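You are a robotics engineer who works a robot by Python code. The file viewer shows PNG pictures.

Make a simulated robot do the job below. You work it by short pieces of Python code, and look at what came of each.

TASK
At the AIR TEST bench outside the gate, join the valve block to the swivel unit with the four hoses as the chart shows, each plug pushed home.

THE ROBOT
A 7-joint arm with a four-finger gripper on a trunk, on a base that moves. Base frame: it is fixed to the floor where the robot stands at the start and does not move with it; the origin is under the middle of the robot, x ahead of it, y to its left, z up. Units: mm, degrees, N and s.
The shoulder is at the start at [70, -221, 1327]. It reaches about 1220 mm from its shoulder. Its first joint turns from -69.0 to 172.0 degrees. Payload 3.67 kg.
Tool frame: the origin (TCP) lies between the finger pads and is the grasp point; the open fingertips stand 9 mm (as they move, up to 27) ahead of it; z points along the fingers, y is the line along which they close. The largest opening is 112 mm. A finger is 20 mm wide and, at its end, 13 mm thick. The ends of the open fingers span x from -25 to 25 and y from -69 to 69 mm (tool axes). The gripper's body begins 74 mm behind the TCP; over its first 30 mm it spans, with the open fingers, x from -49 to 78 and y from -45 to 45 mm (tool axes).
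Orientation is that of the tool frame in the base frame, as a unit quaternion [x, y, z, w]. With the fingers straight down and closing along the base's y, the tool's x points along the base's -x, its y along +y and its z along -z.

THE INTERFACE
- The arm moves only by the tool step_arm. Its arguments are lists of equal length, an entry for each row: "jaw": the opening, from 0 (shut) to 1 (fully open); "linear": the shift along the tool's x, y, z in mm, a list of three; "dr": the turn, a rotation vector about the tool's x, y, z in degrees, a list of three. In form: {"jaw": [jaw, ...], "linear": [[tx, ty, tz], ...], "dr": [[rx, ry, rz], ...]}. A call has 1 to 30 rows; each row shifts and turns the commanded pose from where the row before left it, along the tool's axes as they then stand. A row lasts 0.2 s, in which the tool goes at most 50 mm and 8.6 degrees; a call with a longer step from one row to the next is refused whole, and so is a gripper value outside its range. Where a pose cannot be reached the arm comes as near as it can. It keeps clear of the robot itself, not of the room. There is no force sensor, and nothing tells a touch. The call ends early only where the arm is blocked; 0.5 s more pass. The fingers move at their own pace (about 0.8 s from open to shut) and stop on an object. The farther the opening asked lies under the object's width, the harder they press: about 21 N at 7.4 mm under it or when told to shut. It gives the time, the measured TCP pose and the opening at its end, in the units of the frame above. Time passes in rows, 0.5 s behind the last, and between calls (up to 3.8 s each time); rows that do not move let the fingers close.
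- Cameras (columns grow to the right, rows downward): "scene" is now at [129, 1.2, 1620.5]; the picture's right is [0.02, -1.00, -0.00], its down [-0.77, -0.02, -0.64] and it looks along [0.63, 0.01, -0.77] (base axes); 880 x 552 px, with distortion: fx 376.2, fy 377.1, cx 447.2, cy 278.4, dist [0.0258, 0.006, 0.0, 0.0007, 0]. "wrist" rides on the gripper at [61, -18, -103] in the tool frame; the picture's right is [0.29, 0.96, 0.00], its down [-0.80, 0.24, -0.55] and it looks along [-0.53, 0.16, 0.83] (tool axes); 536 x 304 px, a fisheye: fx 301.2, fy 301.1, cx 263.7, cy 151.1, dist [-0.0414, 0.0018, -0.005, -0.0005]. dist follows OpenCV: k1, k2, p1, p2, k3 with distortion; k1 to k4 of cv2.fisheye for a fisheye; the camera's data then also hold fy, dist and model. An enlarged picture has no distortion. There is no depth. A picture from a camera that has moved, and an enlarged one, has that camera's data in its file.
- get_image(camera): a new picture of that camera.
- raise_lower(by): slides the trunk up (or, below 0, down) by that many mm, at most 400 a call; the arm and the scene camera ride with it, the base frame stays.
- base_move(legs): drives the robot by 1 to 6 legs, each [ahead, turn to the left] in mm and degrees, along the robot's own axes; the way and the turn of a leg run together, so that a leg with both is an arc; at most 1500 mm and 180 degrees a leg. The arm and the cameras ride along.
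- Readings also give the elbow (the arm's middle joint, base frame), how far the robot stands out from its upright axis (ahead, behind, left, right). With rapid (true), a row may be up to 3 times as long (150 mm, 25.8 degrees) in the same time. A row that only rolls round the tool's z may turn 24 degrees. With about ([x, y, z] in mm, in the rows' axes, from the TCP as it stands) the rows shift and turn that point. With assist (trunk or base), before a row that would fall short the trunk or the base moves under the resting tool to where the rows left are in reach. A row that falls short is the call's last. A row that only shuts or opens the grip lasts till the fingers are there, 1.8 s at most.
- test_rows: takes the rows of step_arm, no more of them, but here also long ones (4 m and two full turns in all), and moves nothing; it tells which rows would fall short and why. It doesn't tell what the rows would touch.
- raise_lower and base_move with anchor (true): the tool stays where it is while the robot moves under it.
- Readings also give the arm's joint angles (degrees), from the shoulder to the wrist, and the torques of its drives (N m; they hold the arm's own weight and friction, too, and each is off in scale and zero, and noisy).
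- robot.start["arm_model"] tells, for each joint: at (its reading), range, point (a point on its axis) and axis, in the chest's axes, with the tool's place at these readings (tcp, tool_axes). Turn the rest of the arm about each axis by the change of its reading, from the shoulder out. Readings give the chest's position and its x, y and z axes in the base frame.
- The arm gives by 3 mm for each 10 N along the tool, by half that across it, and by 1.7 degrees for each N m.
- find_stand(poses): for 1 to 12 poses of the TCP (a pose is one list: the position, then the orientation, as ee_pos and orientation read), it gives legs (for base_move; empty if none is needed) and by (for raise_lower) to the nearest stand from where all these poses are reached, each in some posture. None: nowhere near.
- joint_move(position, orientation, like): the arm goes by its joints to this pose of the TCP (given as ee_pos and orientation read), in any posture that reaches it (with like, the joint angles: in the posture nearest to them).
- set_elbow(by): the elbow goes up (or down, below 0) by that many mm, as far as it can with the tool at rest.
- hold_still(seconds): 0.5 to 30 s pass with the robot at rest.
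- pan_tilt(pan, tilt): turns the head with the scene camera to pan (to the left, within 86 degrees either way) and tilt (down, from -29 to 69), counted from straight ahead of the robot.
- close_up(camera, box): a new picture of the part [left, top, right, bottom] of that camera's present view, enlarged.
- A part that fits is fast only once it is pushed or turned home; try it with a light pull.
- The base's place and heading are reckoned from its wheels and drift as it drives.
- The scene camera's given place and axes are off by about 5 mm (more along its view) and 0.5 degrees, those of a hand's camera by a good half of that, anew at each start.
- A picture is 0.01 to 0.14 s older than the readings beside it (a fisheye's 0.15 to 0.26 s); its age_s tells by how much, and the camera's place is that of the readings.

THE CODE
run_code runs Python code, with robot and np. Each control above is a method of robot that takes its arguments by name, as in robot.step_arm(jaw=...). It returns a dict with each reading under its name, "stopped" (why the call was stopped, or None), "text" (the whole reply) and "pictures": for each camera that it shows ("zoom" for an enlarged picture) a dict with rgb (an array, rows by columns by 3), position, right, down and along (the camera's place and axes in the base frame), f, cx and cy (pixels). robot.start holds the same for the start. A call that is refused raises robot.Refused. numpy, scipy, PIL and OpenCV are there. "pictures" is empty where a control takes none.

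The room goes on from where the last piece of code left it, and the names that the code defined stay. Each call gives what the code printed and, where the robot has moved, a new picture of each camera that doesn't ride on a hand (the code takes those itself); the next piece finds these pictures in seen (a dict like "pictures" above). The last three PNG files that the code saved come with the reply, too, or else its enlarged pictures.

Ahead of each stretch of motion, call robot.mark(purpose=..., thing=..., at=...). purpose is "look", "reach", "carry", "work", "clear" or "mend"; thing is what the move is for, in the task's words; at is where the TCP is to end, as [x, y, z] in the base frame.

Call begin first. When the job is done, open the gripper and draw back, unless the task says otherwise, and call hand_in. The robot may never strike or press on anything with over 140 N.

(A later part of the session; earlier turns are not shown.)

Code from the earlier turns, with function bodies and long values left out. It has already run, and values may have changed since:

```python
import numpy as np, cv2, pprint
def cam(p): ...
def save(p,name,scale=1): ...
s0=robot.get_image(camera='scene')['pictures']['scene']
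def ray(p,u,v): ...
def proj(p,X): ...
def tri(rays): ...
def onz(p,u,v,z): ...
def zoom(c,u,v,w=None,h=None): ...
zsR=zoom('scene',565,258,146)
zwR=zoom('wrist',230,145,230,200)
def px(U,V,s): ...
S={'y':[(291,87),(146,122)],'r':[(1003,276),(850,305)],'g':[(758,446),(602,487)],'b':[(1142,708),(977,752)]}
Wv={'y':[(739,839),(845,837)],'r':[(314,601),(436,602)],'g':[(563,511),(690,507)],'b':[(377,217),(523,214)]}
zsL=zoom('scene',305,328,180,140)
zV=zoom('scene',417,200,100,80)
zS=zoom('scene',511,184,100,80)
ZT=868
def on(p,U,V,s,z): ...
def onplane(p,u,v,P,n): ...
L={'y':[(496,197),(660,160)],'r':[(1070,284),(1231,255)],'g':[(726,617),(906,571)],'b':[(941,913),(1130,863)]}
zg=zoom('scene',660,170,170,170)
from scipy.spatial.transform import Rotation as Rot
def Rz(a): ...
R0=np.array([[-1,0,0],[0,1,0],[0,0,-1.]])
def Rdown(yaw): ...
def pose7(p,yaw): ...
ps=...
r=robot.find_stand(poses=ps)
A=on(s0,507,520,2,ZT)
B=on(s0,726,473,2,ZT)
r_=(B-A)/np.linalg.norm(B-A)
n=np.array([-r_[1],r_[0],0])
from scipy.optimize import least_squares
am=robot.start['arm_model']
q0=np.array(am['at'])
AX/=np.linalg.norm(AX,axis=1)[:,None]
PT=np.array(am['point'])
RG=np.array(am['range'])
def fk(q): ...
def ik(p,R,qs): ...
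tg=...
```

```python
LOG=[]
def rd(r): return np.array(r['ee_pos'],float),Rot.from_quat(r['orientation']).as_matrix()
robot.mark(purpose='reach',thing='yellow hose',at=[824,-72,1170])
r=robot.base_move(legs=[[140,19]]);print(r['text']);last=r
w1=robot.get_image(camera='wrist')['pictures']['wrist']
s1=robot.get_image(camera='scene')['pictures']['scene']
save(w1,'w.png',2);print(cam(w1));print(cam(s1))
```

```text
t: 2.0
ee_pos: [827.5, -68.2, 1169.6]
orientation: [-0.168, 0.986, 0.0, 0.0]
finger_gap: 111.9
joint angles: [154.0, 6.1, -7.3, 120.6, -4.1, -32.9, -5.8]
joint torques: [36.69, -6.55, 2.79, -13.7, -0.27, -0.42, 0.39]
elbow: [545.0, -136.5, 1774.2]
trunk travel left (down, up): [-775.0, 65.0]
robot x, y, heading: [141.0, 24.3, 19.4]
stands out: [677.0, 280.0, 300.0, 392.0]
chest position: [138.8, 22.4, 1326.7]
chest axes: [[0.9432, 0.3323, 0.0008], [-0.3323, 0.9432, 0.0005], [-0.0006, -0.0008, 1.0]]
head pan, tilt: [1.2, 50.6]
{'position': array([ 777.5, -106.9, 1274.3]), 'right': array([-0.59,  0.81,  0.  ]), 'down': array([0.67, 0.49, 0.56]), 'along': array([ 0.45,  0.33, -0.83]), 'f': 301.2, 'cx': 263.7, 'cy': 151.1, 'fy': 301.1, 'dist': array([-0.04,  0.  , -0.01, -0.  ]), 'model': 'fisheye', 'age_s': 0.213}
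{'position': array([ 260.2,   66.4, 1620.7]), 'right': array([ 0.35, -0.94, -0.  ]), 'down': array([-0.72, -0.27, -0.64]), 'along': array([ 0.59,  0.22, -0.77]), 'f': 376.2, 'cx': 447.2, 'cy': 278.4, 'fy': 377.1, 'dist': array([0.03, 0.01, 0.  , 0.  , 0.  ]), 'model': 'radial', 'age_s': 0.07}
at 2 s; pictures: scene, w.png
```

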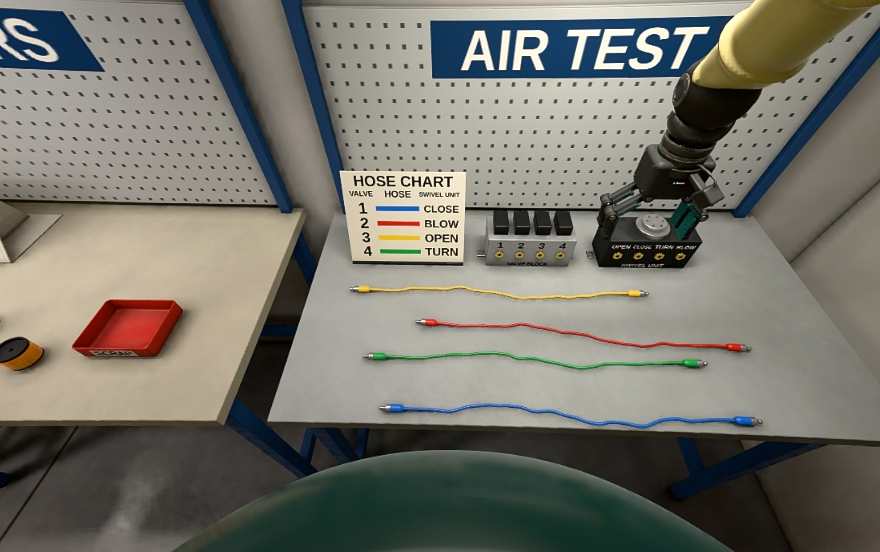

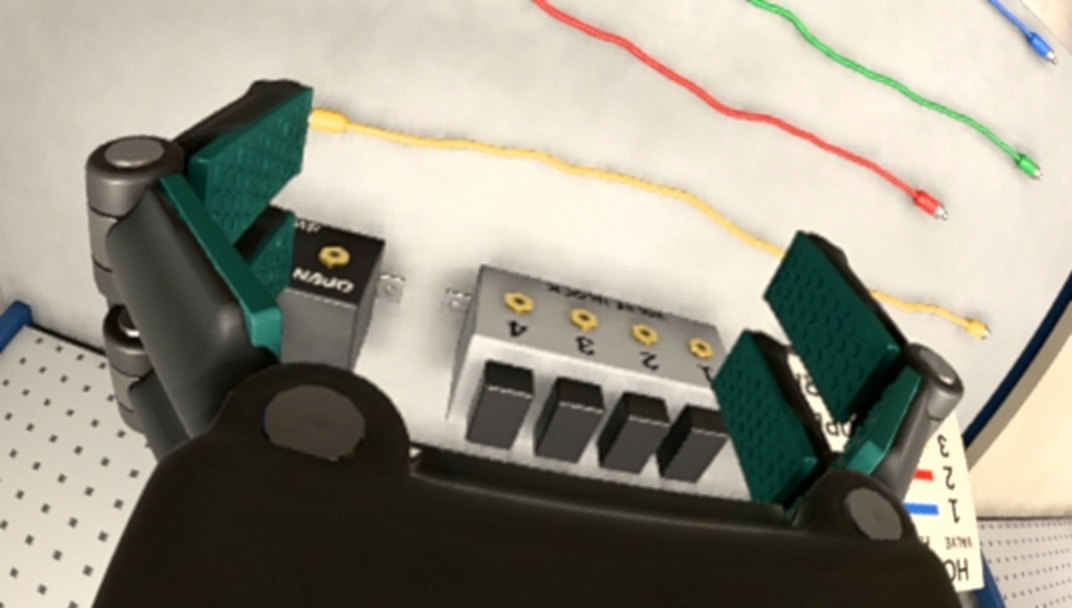

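```python
P={}
P['s1V']=zoom('scene',530,240,146);P['s1S']=zoom('scene',648,255,146)
P['s1L']=zoom('scene',395,350,230,144);P['s1R']=zoom('scene',700,357,240,150)
P['w1V']=zoom('wrist',300,165,150,150);P['w1S']=zoom('wrist',170,100,110,110);P['w1L']=zoom('wrist',470,95,130,170)
save(P['w1V'],'a.png',2);save(P['w1S'],'b.png',2);save(P['w1L'],'c.png',2)
for k in P: print(k,P[k]['rgb'].shape,P[k]['f'])
```

```text
s1V (548, 880, 3) 2260.6
s1S (548, 880, 3) 2266.6
s1L (548, 880, 3) 1441.9
s1R (548, 880, 3) 1389.9
w1V (536, 536, 3) 991.5
w1S (536, 536, 3) 1198.5
w1L (536, 536, 3) 479.3
at 2 s; pictures: a.png, b.png, c.png
```

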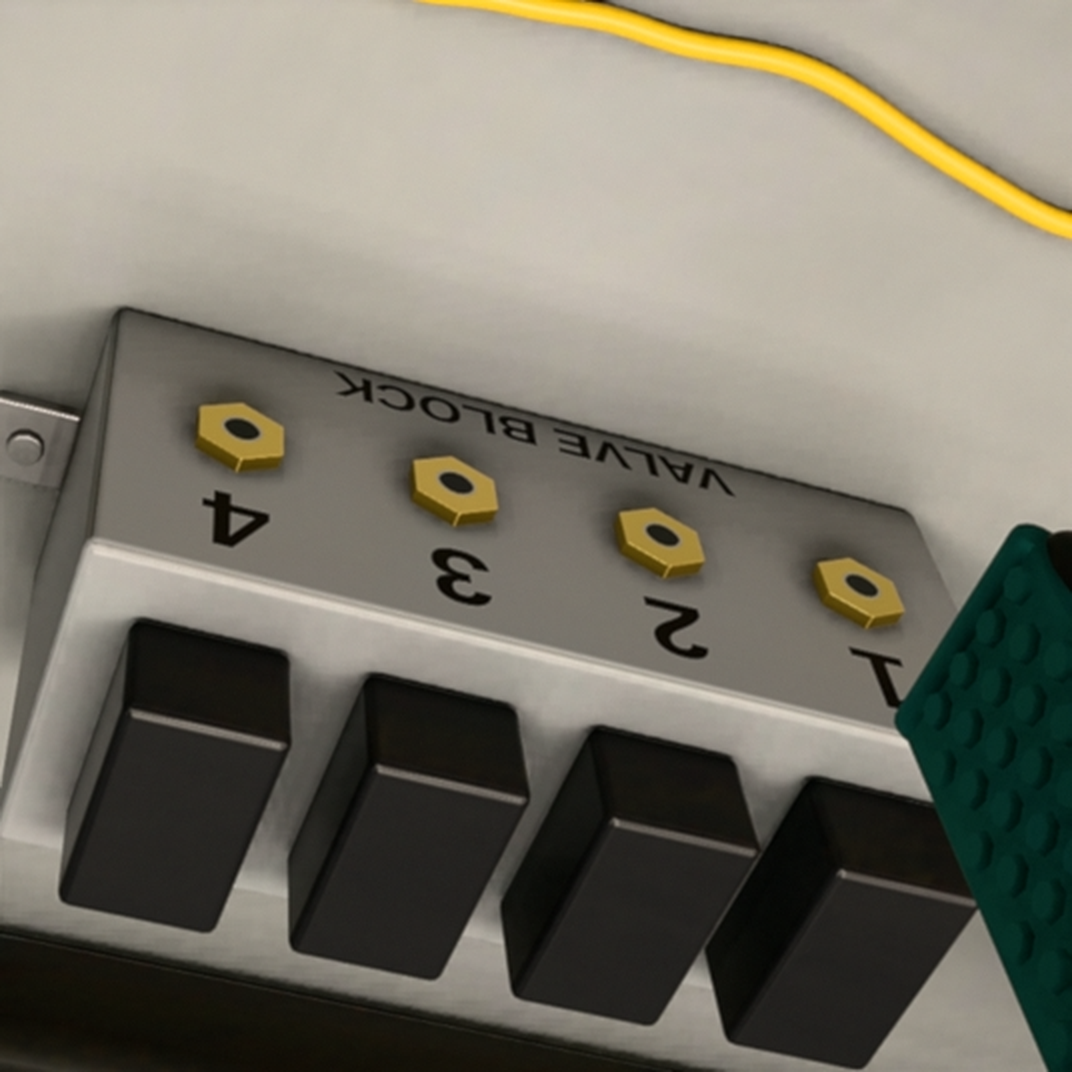

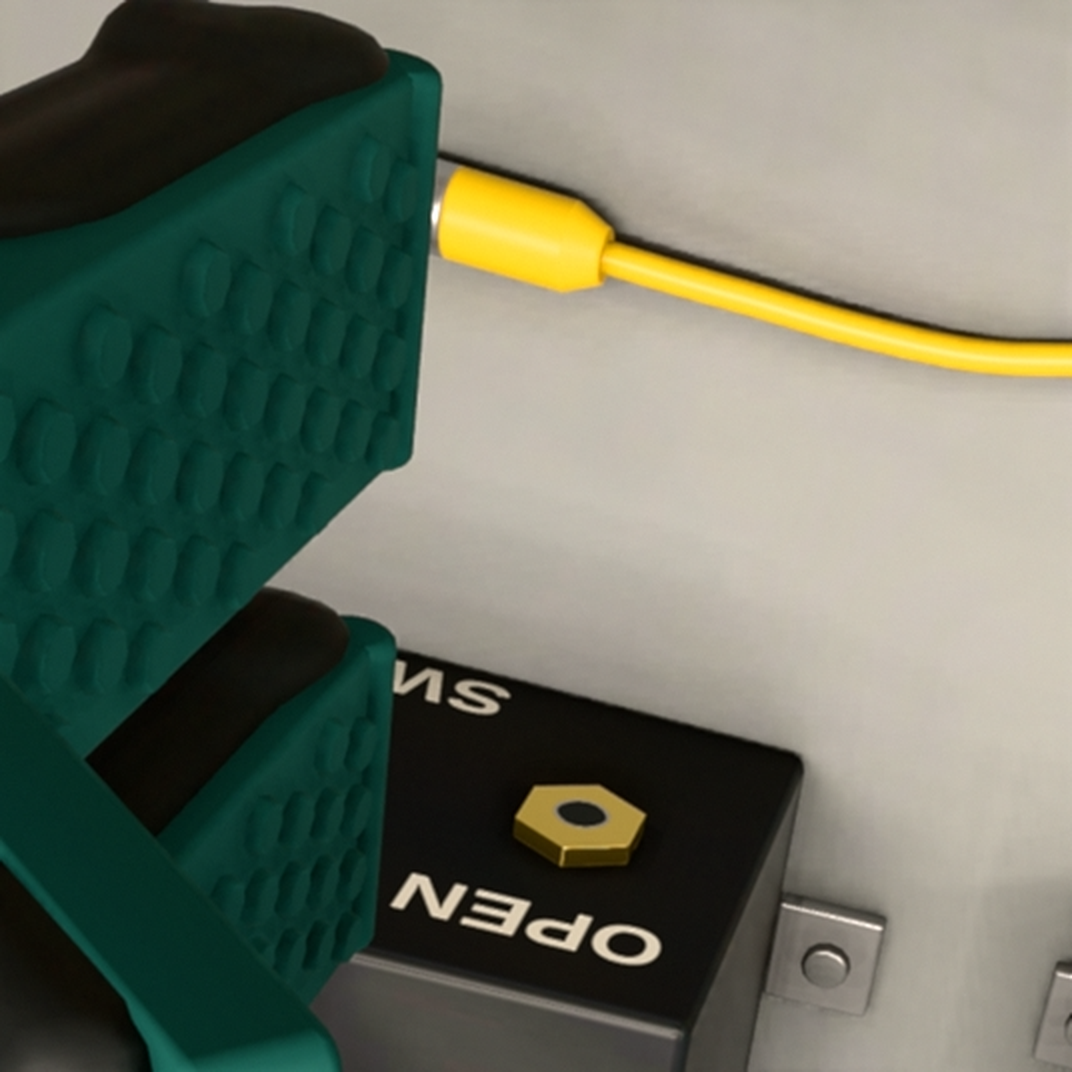

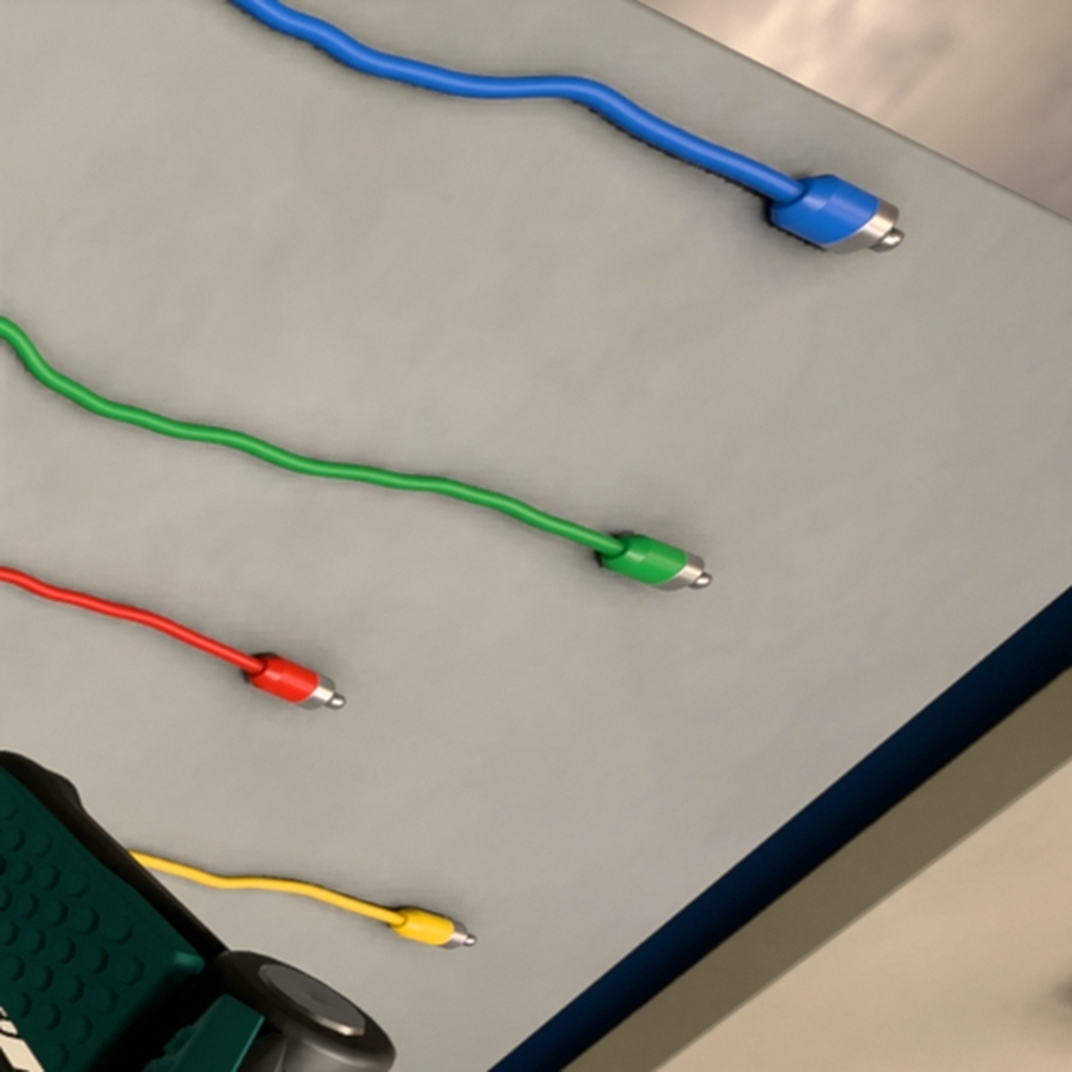

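```python
robot.mark(purpose='reach',thing='yellow hose',at=[827,-68,1070])
r=robot.raise_lower(by=-100);print(r['text']);last=r
w2=robot.get_image(camera='wrist')['pictures']['wrist']
s2=robot.get_image(camera='scene')['pictures']['scene']
def zat(c,p,X,w,h=None):
    u,v=proj(p,X)[0];return zoom(c,u,v,w,h)
P['s2V']=zat('scene',s2,[946,96,915],146);P['s2S']=zat('scene',s2,[1045,-185,915],146)
P['s2L']=zat('scene',s2,[590,360,876],250,157);P['s2R']=zat('scene',s2,[820,-320,876],260,163)
P['w2V']=zat('wrist',w2,[955,80,915],170,170);P['w2S']=zat('wrist',w2,[1000,-120,900],130,130)
save(w2,'w.png',2);save(P['s2V'],'a.png',1.5);save(P['s2S'],'b.png',1.5)
```

```text
t: 3.8
ee_pos: [828.2, -67.7, 1070.4]
orientation: [-0.168, 0.986, 0.0, 0.0]
finger_gap: 111.9
joint angles: [154.0, 6.1, -7.3, 120.5, -4.2, -33.0, -5.8]
joint torques: [36.93, -7.74, 3.75, -14.07, -0.43, -0.38, 0.55]
elbow: [544.7, -133.8, 1674.6]
trunk travel left (down, up): [-675.0, 165.0]
robot x, y, heading: [140.8, 24.2, 19.4]
stands out: [679.0, 280.0, 300.0, 392.0]
chest position: [140.2, 23.4, 1226.6]
chest axes: [[0.9431, 0.3325, 0.0], [-0.3325, 0.9431, 0.0001], [0.0001, -0.0001, 1.0]]
head pan, tilt: [1.2, 50.6]
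at 4 s; pictures: scene, w.png, a.png, b.png
```

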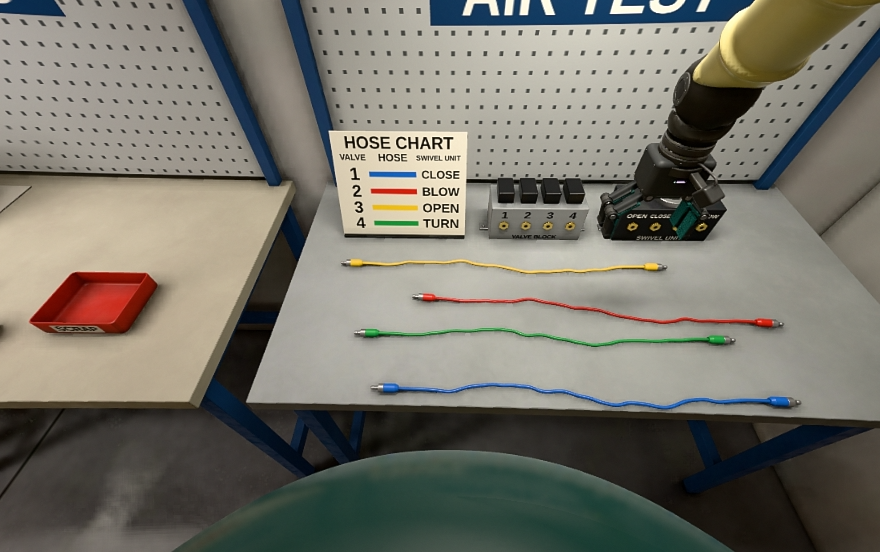

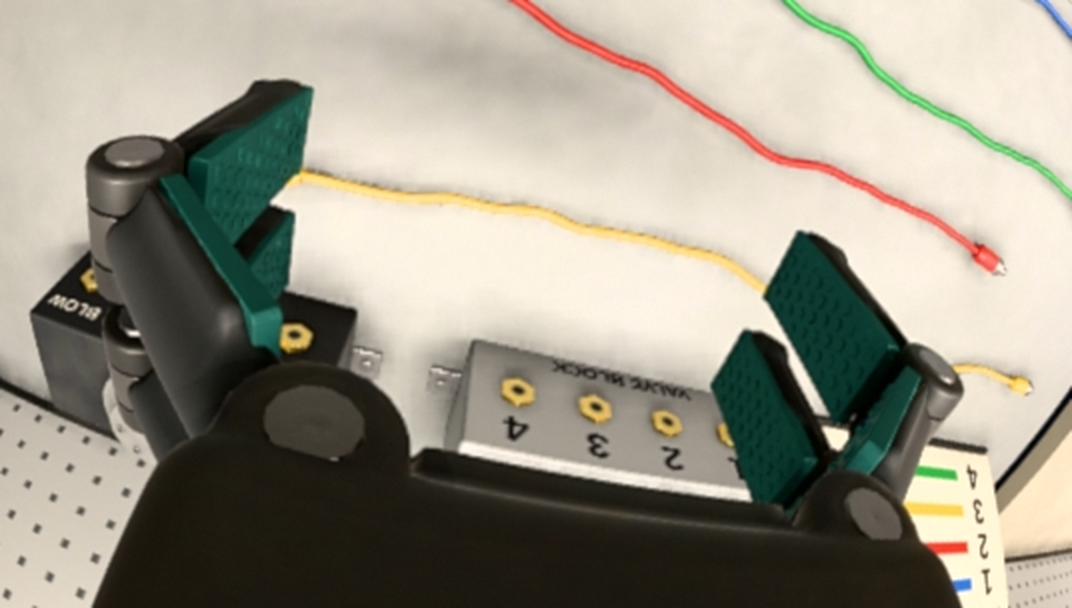

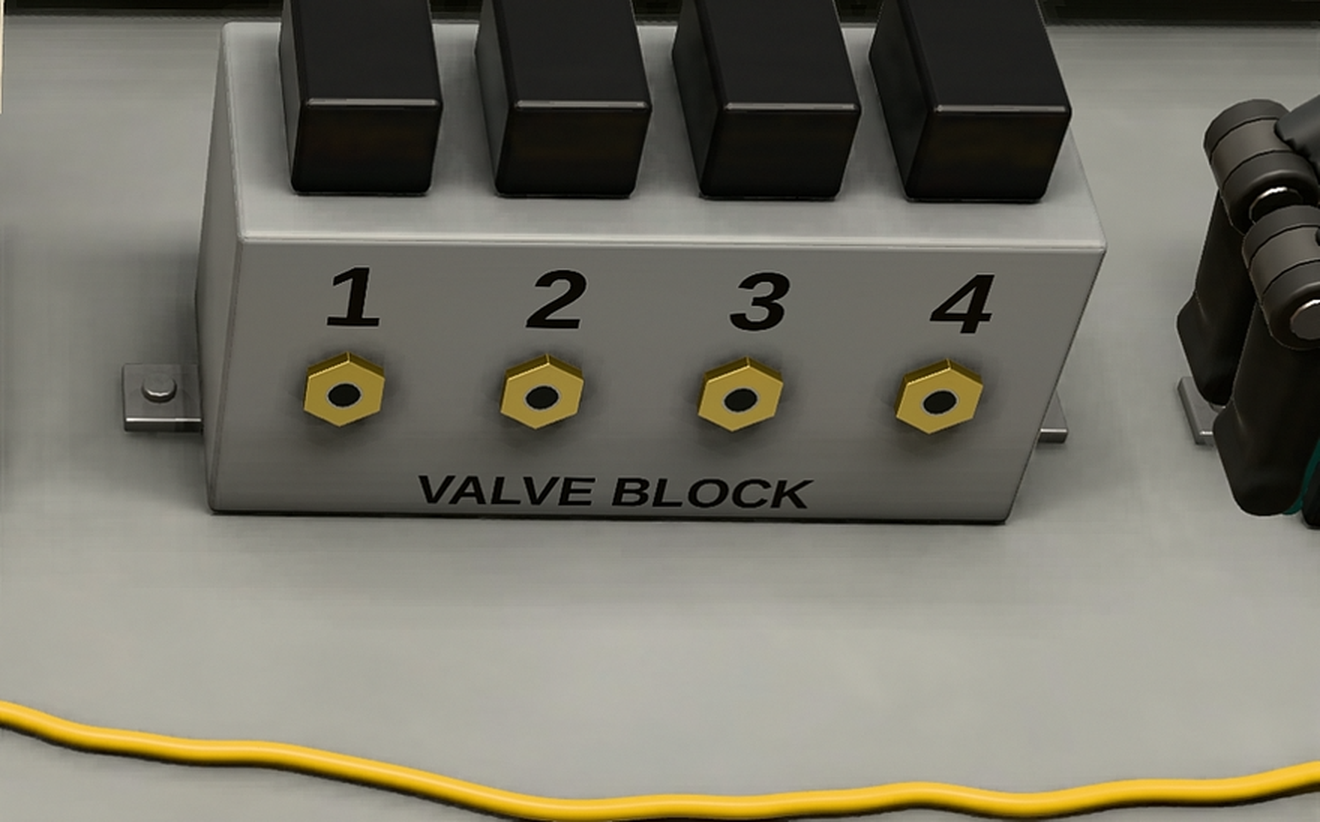

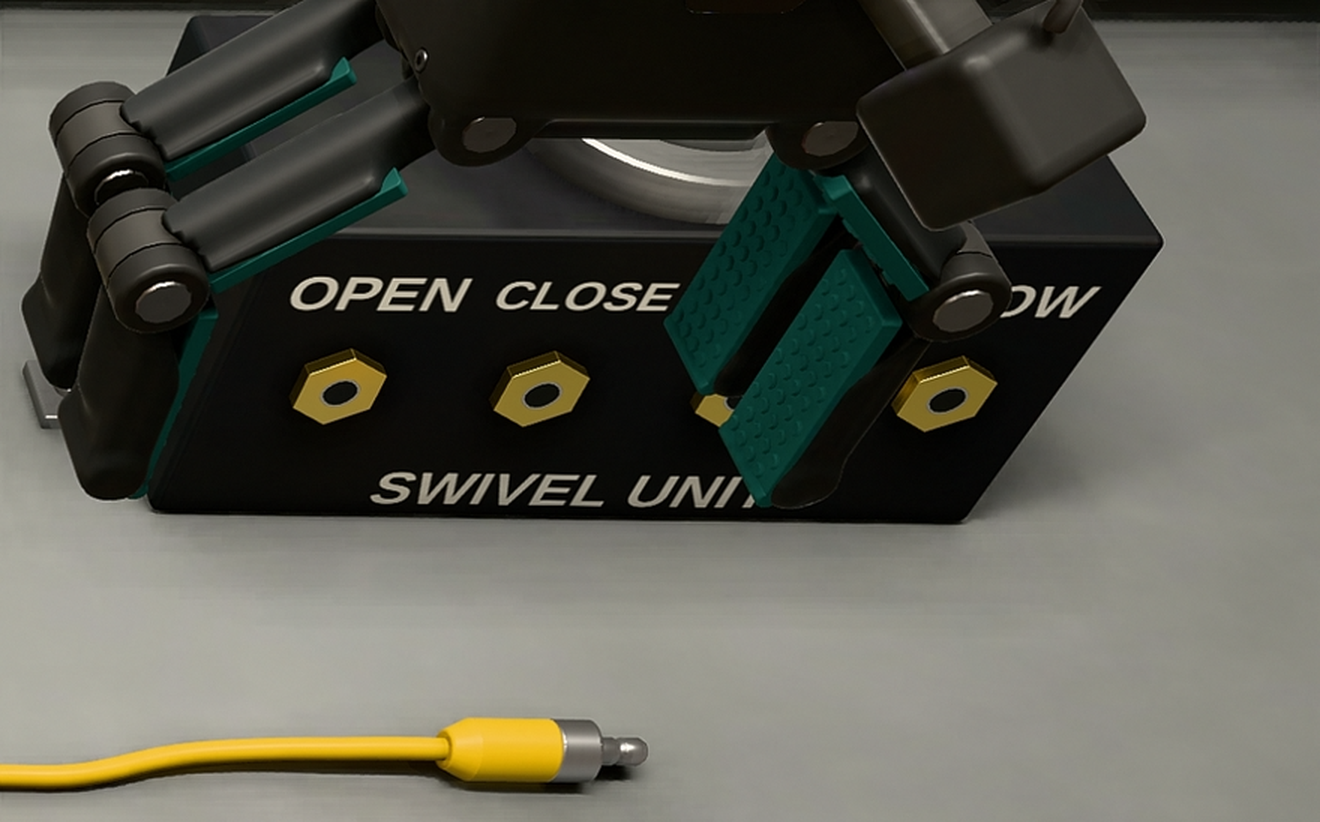

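```python
from scipy import ndimage as ndi
def holes(p):
    im=p['rgb'].astype(float);R,G,B=im[...,0],im[...,1],im[...,2]
    gold=(R>70)&(R-B>0.35*R)&(G>0.6*R)&(G<0.98*R)
    gold=ndi.binary_closing(gold,iterations=1)
    hl=ndi.binary_fill_holes(gold)&~gold
    lab,n=ndi.label(hl);out=[]
    g=im.mean(2)
    for i in range(1,n+1):
        m=lab==i
        if m.sum()<40: continue
        lo=np.percentile(g[m],20);hi=np.percentile(g[ndi.binary_dilation(m,iterations=2)&~ndi.binary_erosion(m,iterations=1)],60)
        if hi-lo<30: continue
        w=np.clip(((lo+0.7*(hi-lo))-g)/(0.4*(hi-lo)),0,1)*m
        ys,xs=np.nonzero(w);ww=w[ys,xs]
        out.append((float((xs*ww).sum()/ww.sum()),float((ys*ww).sum()/ww.sum()),float(ww.sum())))
    return out
P['s0V']=zV;P['s0S']=zS
PORT={'V1':[920.9,169.6,915.4],'V2':[937.6,120.9,915.5],'V3':[954.4,72.4,915.9],'V4':[971.1,23.8,916.1],'S1':[1019.4,-111.5,915.6],'S2':[1036.4,-160.1,915.5],'S3':[1053.4,-209,915.6],'S4':[1070.4,-257.8,915.9]}
PORT={k:np.array(v) for k,v in PORT.items()}
OBS=[]
def addports(key,corr=None,tol=22,verbose=True):
    p=P[key];pc=corr(p) if corr else p
    for u,v,a in holes(p):
        o,d=ray(pc,u,v);e={k:np.linalg.norm(np.cross(X-o,d)) for k,X in PORT.items()};k=min(e,key=e.get)
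        if verbose: print(key,k,round(u,1),round(v,1),round(a),round(e[k],2))
        if e[k]<tol and not any(x[0]==key and x[1]==k for x in OBS): OBS.append((key,k,u,v))
for k in ['s0V','s0S','s1V','s1S','w1V','w1S','s2V','s2S','w2V','w2S']: addports(k)
save(P['w2V'],'a.png',2);save(P['w2S'],'b.png',2);save(P['s1V'],'c.png',1.5)
```

```text
s0V V4 638.1 322.9 224 0.15
s0V V3 519.3 348.4 231 0.06
s0V V2 398.3 374.2 235 0.15
s0V V1 275.0 400.5 242 0.03
s0S S4 638.9 294.1 189 0.17
s0S S3 531.3 316.9 194 0.11
s0S S2 422.0 340.3 200 0.1
s0S S1 310.8 364.0 205 0.18
s1V V1 257.8 362.0 196 5.18
s1V V2 379.2 363.6 195 5.48
s1V V3 500.7 365.3 198 5.48
s1V V4 622.6 366.8 198 5.69
s1S S1 263.9 281.3 200 6.25
s1S S2 387.1 283.0 203 6.3
s1S S3 510.4 284.7 201 6.56
s1S S4 634.2 286.4 201 6.64
w1V V4 120.6 214.1 114 5.47
w1V V3 227.7 241.0 109 3.95
w1V V2 330.9 267.2 100 3.64
w1V V1 430.4 292.4 94 4.05
w1S S1 290.4 406.5 217 11.93
s2V V1 229.0 263.1 251 5.44
s2V V2 360.9 264.7 253 5.78
s2V V3 493.4 266.3 254 5.78
s2V V4 626.1 267.8 254 5.99
s2S S1 226.2 261.6 260 6.53
s2S S2 360.9 263.2 261 6.55
s2S S4 631.2 266.6 263 6.88
w2V V4 129.7 209.4 154 4.41
w2V V3 237.3 233.6 141 1.26
w2V V2 340.3 256.9 129 1.45
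w2S S1 336.3 357.5 258 14.41
at 4 s; pictures: a.png, b.png, c.png
```

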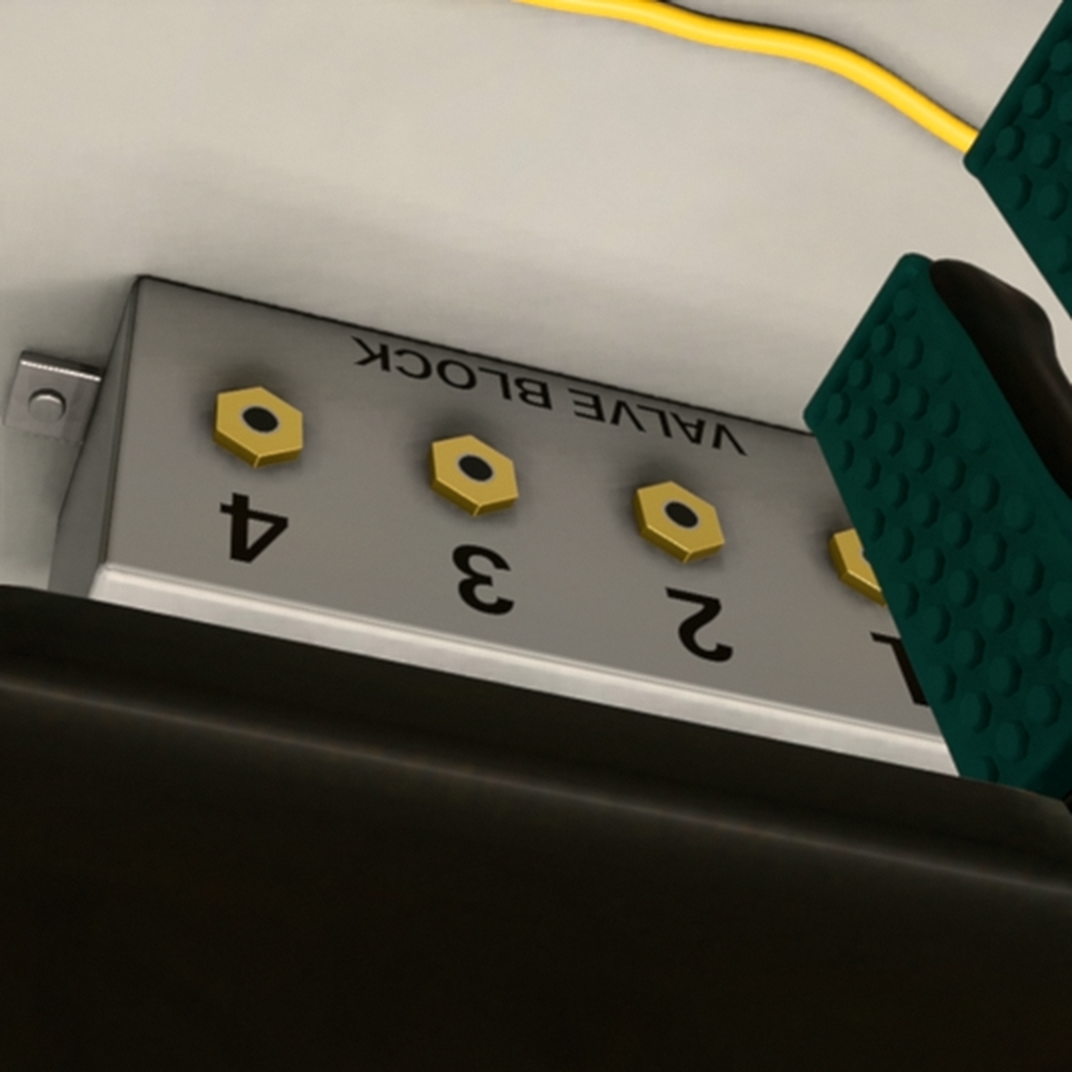

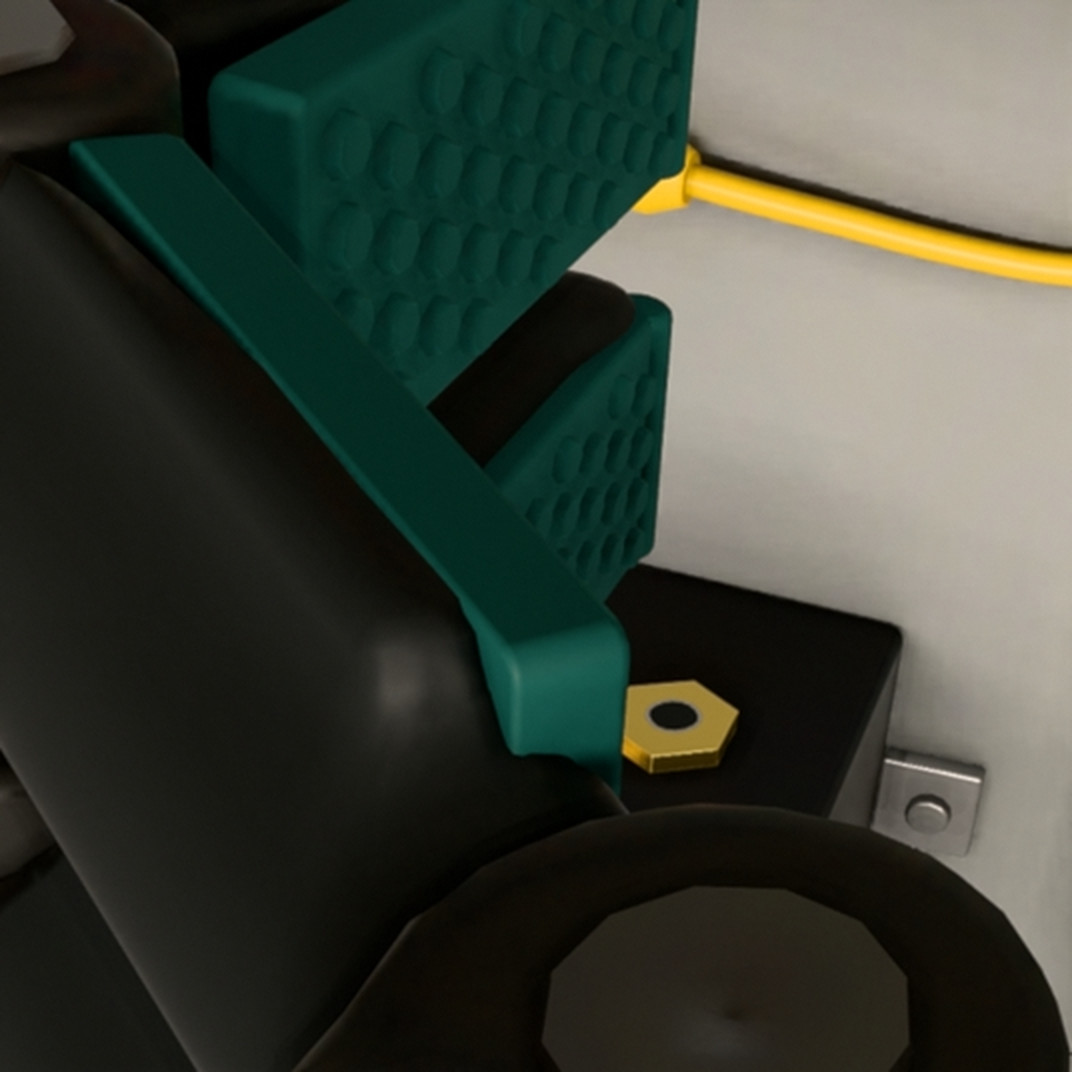

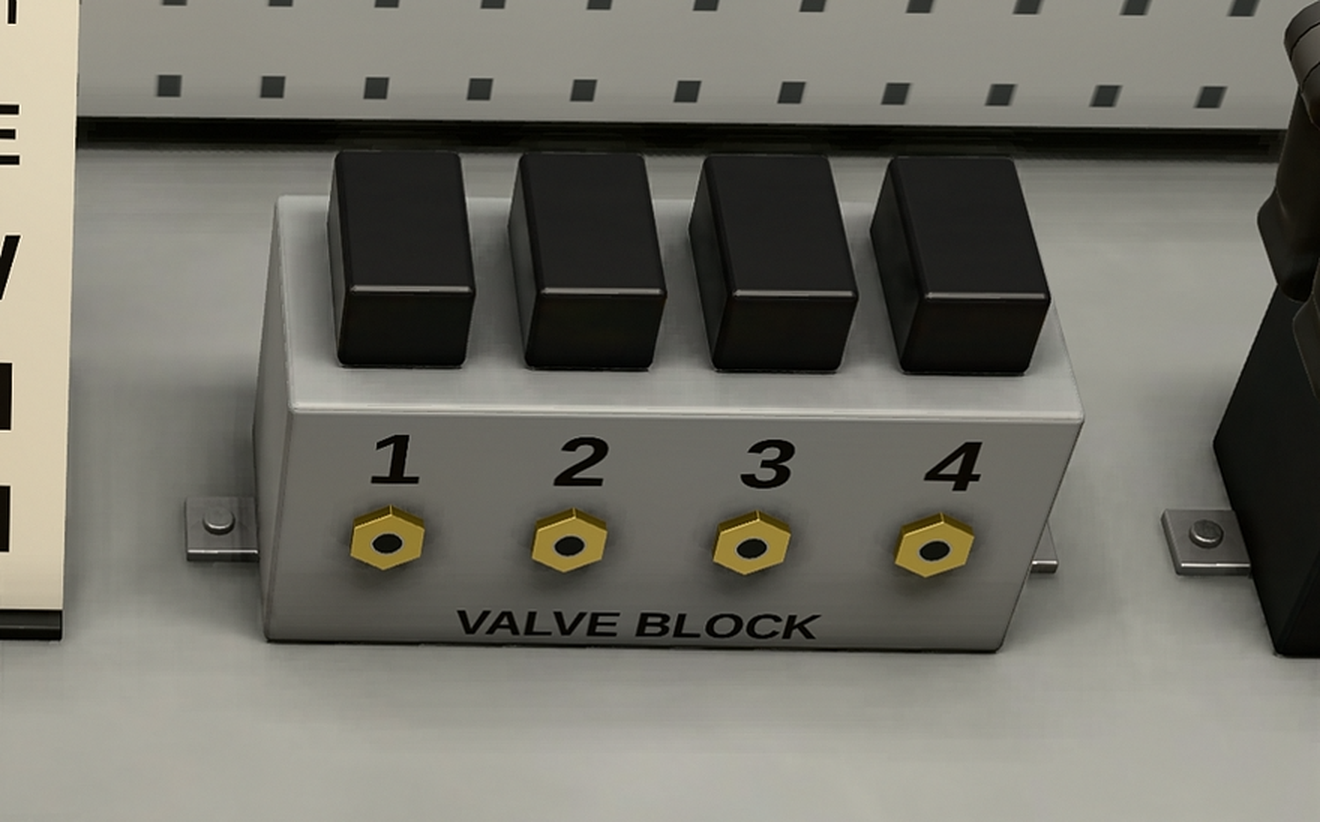

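```python
def Cm(p):
    M=np.stack([p['right'],p['down'],p['along']],1);U,_,Vt=np.linalg.svd(M);return U@Vt
CAL={'s':np.zeros(6),'w':np.zeros(6)}
def corrected(p,c,extra=None):
    M=Cm(p);q=dict(p);pos=p['position']+M@c[:3];M2=M@Rot.from_rotvec(np.radians(c[3:])).as_matrix()
    if extra is not None:
        pos=pos+extra[:3];M2=Rot.from_rotvec(np.radians(extra[3:])).as_matrix()@M2
    q['position']=pos;q['right'],q['down'],q['along']=M2.T;return q
def C(p,kind): return corrected(p,CAL[kind])
import re
def grp(key): return re.match(r'[sw]\d+',key).group(0)
EXTRA={}   # free points: name -> start value
TOOLOBS=[] # (key, tool point, u, v, sigma_mm, pose)
def portsfrom(x):
    out={}
    for b,(o,s) in {'V':(0,0),'S':(5,0)}.items():
        c=x[o:o+3];a=np.radians(x[o+3]);d=x[o+4];lf=np.array([-np.sin(a),np.cos(a),0])
        for i in range(4): out[b+str(i+1)]=c+lf*d*(1.5-i)
    return out
def BA(verbose=True):
    gs=sorted({grp(o[0]) for o in OBS});ex=sorted({o[1] for o in OBS if o[1] in EXTRA})
    x0=np.r_[(PORT['V1']+PORT['V4'])/2,19,51,(PORT['S1']+PORT['S4'])/2,19,51,CAL['s'],CAL['w'],np.zeros(6*len(gs)),np.concatenate([EXTRA[e] for e in ex]) if ex else []]
    def f(x,det=False):
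        pts=portsfrom(x);cal={'s':x[10:16],'w':x[16:22]};E={g:x[22+6*i:28+6*i] for i,g in enumerate(gs)}
        for i,e in enumerate(ex): pts[e]=x[22+6*len(gs)+3*i:][:3]
        cs={};res=[]
        for key,k,u,v in OBS:
            if key not in cs: cs[key]=corrected(P[key],cal[key[0]],E[grp(key)])
            res+=list((proj(cs[key],pts[k])[0]-[u,v])/(0.35 if k in PORT else 1.0))
        n=len(res)
        for key,Xt,u,v,sg,(tp,tR) in TOOLOBS:
            c=corrected(P[key],cal[key[0]]);X=tp+tR@np.array(Xt,float);o,d=ray(c,u,v);res+=list(np.cross(X-o,d)/sg)
        res+=list(cal['s']/[4,4,6,.4,.4,.4])+list(cal['w']/[2.5,2.5,3,.25,.25,.25])
        for g in gs:
            res+=list(E[g]/([5,5,1,.1,.1,.5] if g[1:]=='0' else [.35,.35,.35,.06,.06,.06]))
        res+=[(x[2]-x[7])/0.1,(x[3]-x[8])/0.3,(x[4]-x[9])/0.03]
        if det: return pts,cal,E,np.array(res[:n])
        return np.array(res)
    r=least_squares(f,x0,x_scale='jac');pts,cal,E,res=f(r.x,True)
    cov=np.linalg.inv(r.jac.T@r.jac);sd=np.sqrt(np.diag(cov))
    for k in PORT: PORT[k]=pts[k]
    for e in ex: EXTRA[e]=pts[e]
    CAL.update(cal)
    global YAWV,YAWS,EGRP
    YAWV,YAWS=r.x[3],r.x[8];EGRP=E
    if verbose:
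        print('cost',round(2*r.cost,1),'n',len(r.fun)-len(x0),'blocks',r.x[:10],'\n sd',sd[:10]);print('cal s',cal['s'],sd[10:16]);print('cal w',cal['w'],sd[16:22])
        for g in gs: print(' ',g,E[g])
        print('max res',np.abs(res).max())
    return r
r=BA();print(PORT)
```

```text
cost 21.7 n 57 blocks [ 961.26  112.35  894.98   19.34   52.5  1061.43 -173.41  894.99   19.34   52.49] 
 sd [2.95 2.66 3.33 0.21 0.25 3.2  2.76 3.33 0.21 0.25]
cal s [-3.36 -0.7   5.18 -0.21 -0.39  0.15] [2.79 3.16 3.56 0.19 0.15 0.16]
cal w [-1.24 -0.66 -1.5  -0.24 -0.03 -0.15] [2.26 2.31 2.73 0.2  0.17 0.18]
  s0 [-2.06 -0.87  0.01 -0.03  0.    0.31]
  s1 [-0.24  0.17  0.23 -0.   -0.02  0.  ]
  s2 [ 0.25 -0.13 -0.24  0.02  0.03 -0.  ]
  w1 [ 0.18  0.42 -0.26  0.03 -0.02  0.06]
  w2 [-0.19 -0.45  0.27 -0.03  0.   -0.05]
max res 0.8300204205790709
{'V1': array([935.18, 186.66, 894.98]), 'V2': array([952.57, 137.12, 894.98]), 'V3': array([969.96,  87.59, 894.98]), 'V4': array([987.35,  38.05, 894.98]), 'S1': array([1035.36,  -99.11,  894.99]), 'S2': array([1052.74, -148.64,  894.99]), 'S3': array([1070.12, -198.17,  894.99]), 'S4': array([1087.5 , -247.7 ,  894.99])}
at 4 s; pictures: none, as the robot has not moved
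```

```python
# nominal camera in tool frame, from the start pose
ps_,Rs_=rd(robot.start)
pw=robot.start['pictures']['wrist']
print('cam in tool',Rs_.T@(pw['position']-ps_), '\n',(Rs_.T@Cm(pw)).T.round(4))
p2_,R2_=rd(last);print('cam in tool',R2_.T@(w2['position']-p2_));np.set_printoptions(precision=4);print((R2_.T@Cm(w2)).T);print((Rs_.T@Cm(pw)).T);np.set_printoptions(precision=2)
def tray(p,u,v,pose):
    o,d=ray(p,u,v);return pose[1].T@(o-pose[0]),pose[1].T@d
def hit(o,d,ax,val): return o+d*(val-o[ax])/d[ax]
pose2=rd(last)
for key,pts,y in [('w2S',[(671,308),(653,552),(686,172)],-56),('w2V',[(803,415),(910,252),(964,160)],56)]:
    for q in pts: print(key,q,hit(*tray(C(P[key],'w'),*px(*q,2),pose2),1,y),hit(*tray(P[key],*px(*q,2),pose2),1,y))
a=np.radians(YAWV);UF=np.array([np.cos(a),np.sin(a),0]);VL=np.array([-np.sin(a),np.cos(a),0])
# face plane and bench height
cS=C(P['s2V'],'s');cW=C(P['w2V'],'w')
for t in [3,4,5,6]:
    F=PORT['V1']+UF*t
    print(t,'bottom edge',onplane(cS,*px(600,519,1.5),F,UF)[2],onplane(cW,*px(480,353,2),F,UF)[2],'digit4',onplane(cS,*px(977,333,1.5),F,UF),onplane(cW,*px(240,494,2),F,UF))
save(P['s2L'],'a.png',2);save(P['s2R'],'b.png',2)
```

```text
cam in tool [  59.8   -20.19 -104.64] 
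 [[ 0.29  0.96  0.  ]
 [-0.8   0.24 -0.55]
 [-0.53  0.16  0.83]]
cam in tool [  59.76  -19.3  -104.  ]
[[ 0.2888  0.9574 -0.0009]
 [-0.7967  0.2398 -0.5548]
 [-0.531   0.161   0.832 ]]
[[ 0.2869  0.958   0.0025]
 [-0.798   0.2404 -0.5526]
 [-0.53    0.1565  0.8334]]
w2S (671, 308) [ -7.97 -56.    14.2 ] [-11.28 -56.    20.61]
w2S (653, 552) [-28.92 -56.    14.59] [-33.05 -56.    20.98]
w2S (686, 172) [  1.87 -56.    15.07] [ -1.05 -56.    21.54]
w2V (803, 415) [-25.21  56.    10.49] [-24.12  56.     9.45]
w2V (910, 252) [-5.09 56.   10.2 ] [-4.36 56.    9.02]
w2V (964, 160) [ 4.52 56.   10.82] [ 5.07 56.    9.56]
3 bottom edge 847.5776662820045 847.7762866977181 digit4 [991.83  34.33 917.3 ] [991.07  36.5  917.09]
4 bottom edge 846.5857368434235 846.4605599600761 digit4 [992.91  34.27 916.41] [991.93  37.08 916.05]
5 bottom edge 845.5938074048426 845.144833222434 digit4 [993.99  34.22 915.52] [992.78  37.66 915.02]
6 bottom edge 844.6018779662614 843.8291064847921 digit4 [995.07  34.16 914.63] [993.64  38.23 913.98]
at 4 s; pictures: a.png, b.png
```

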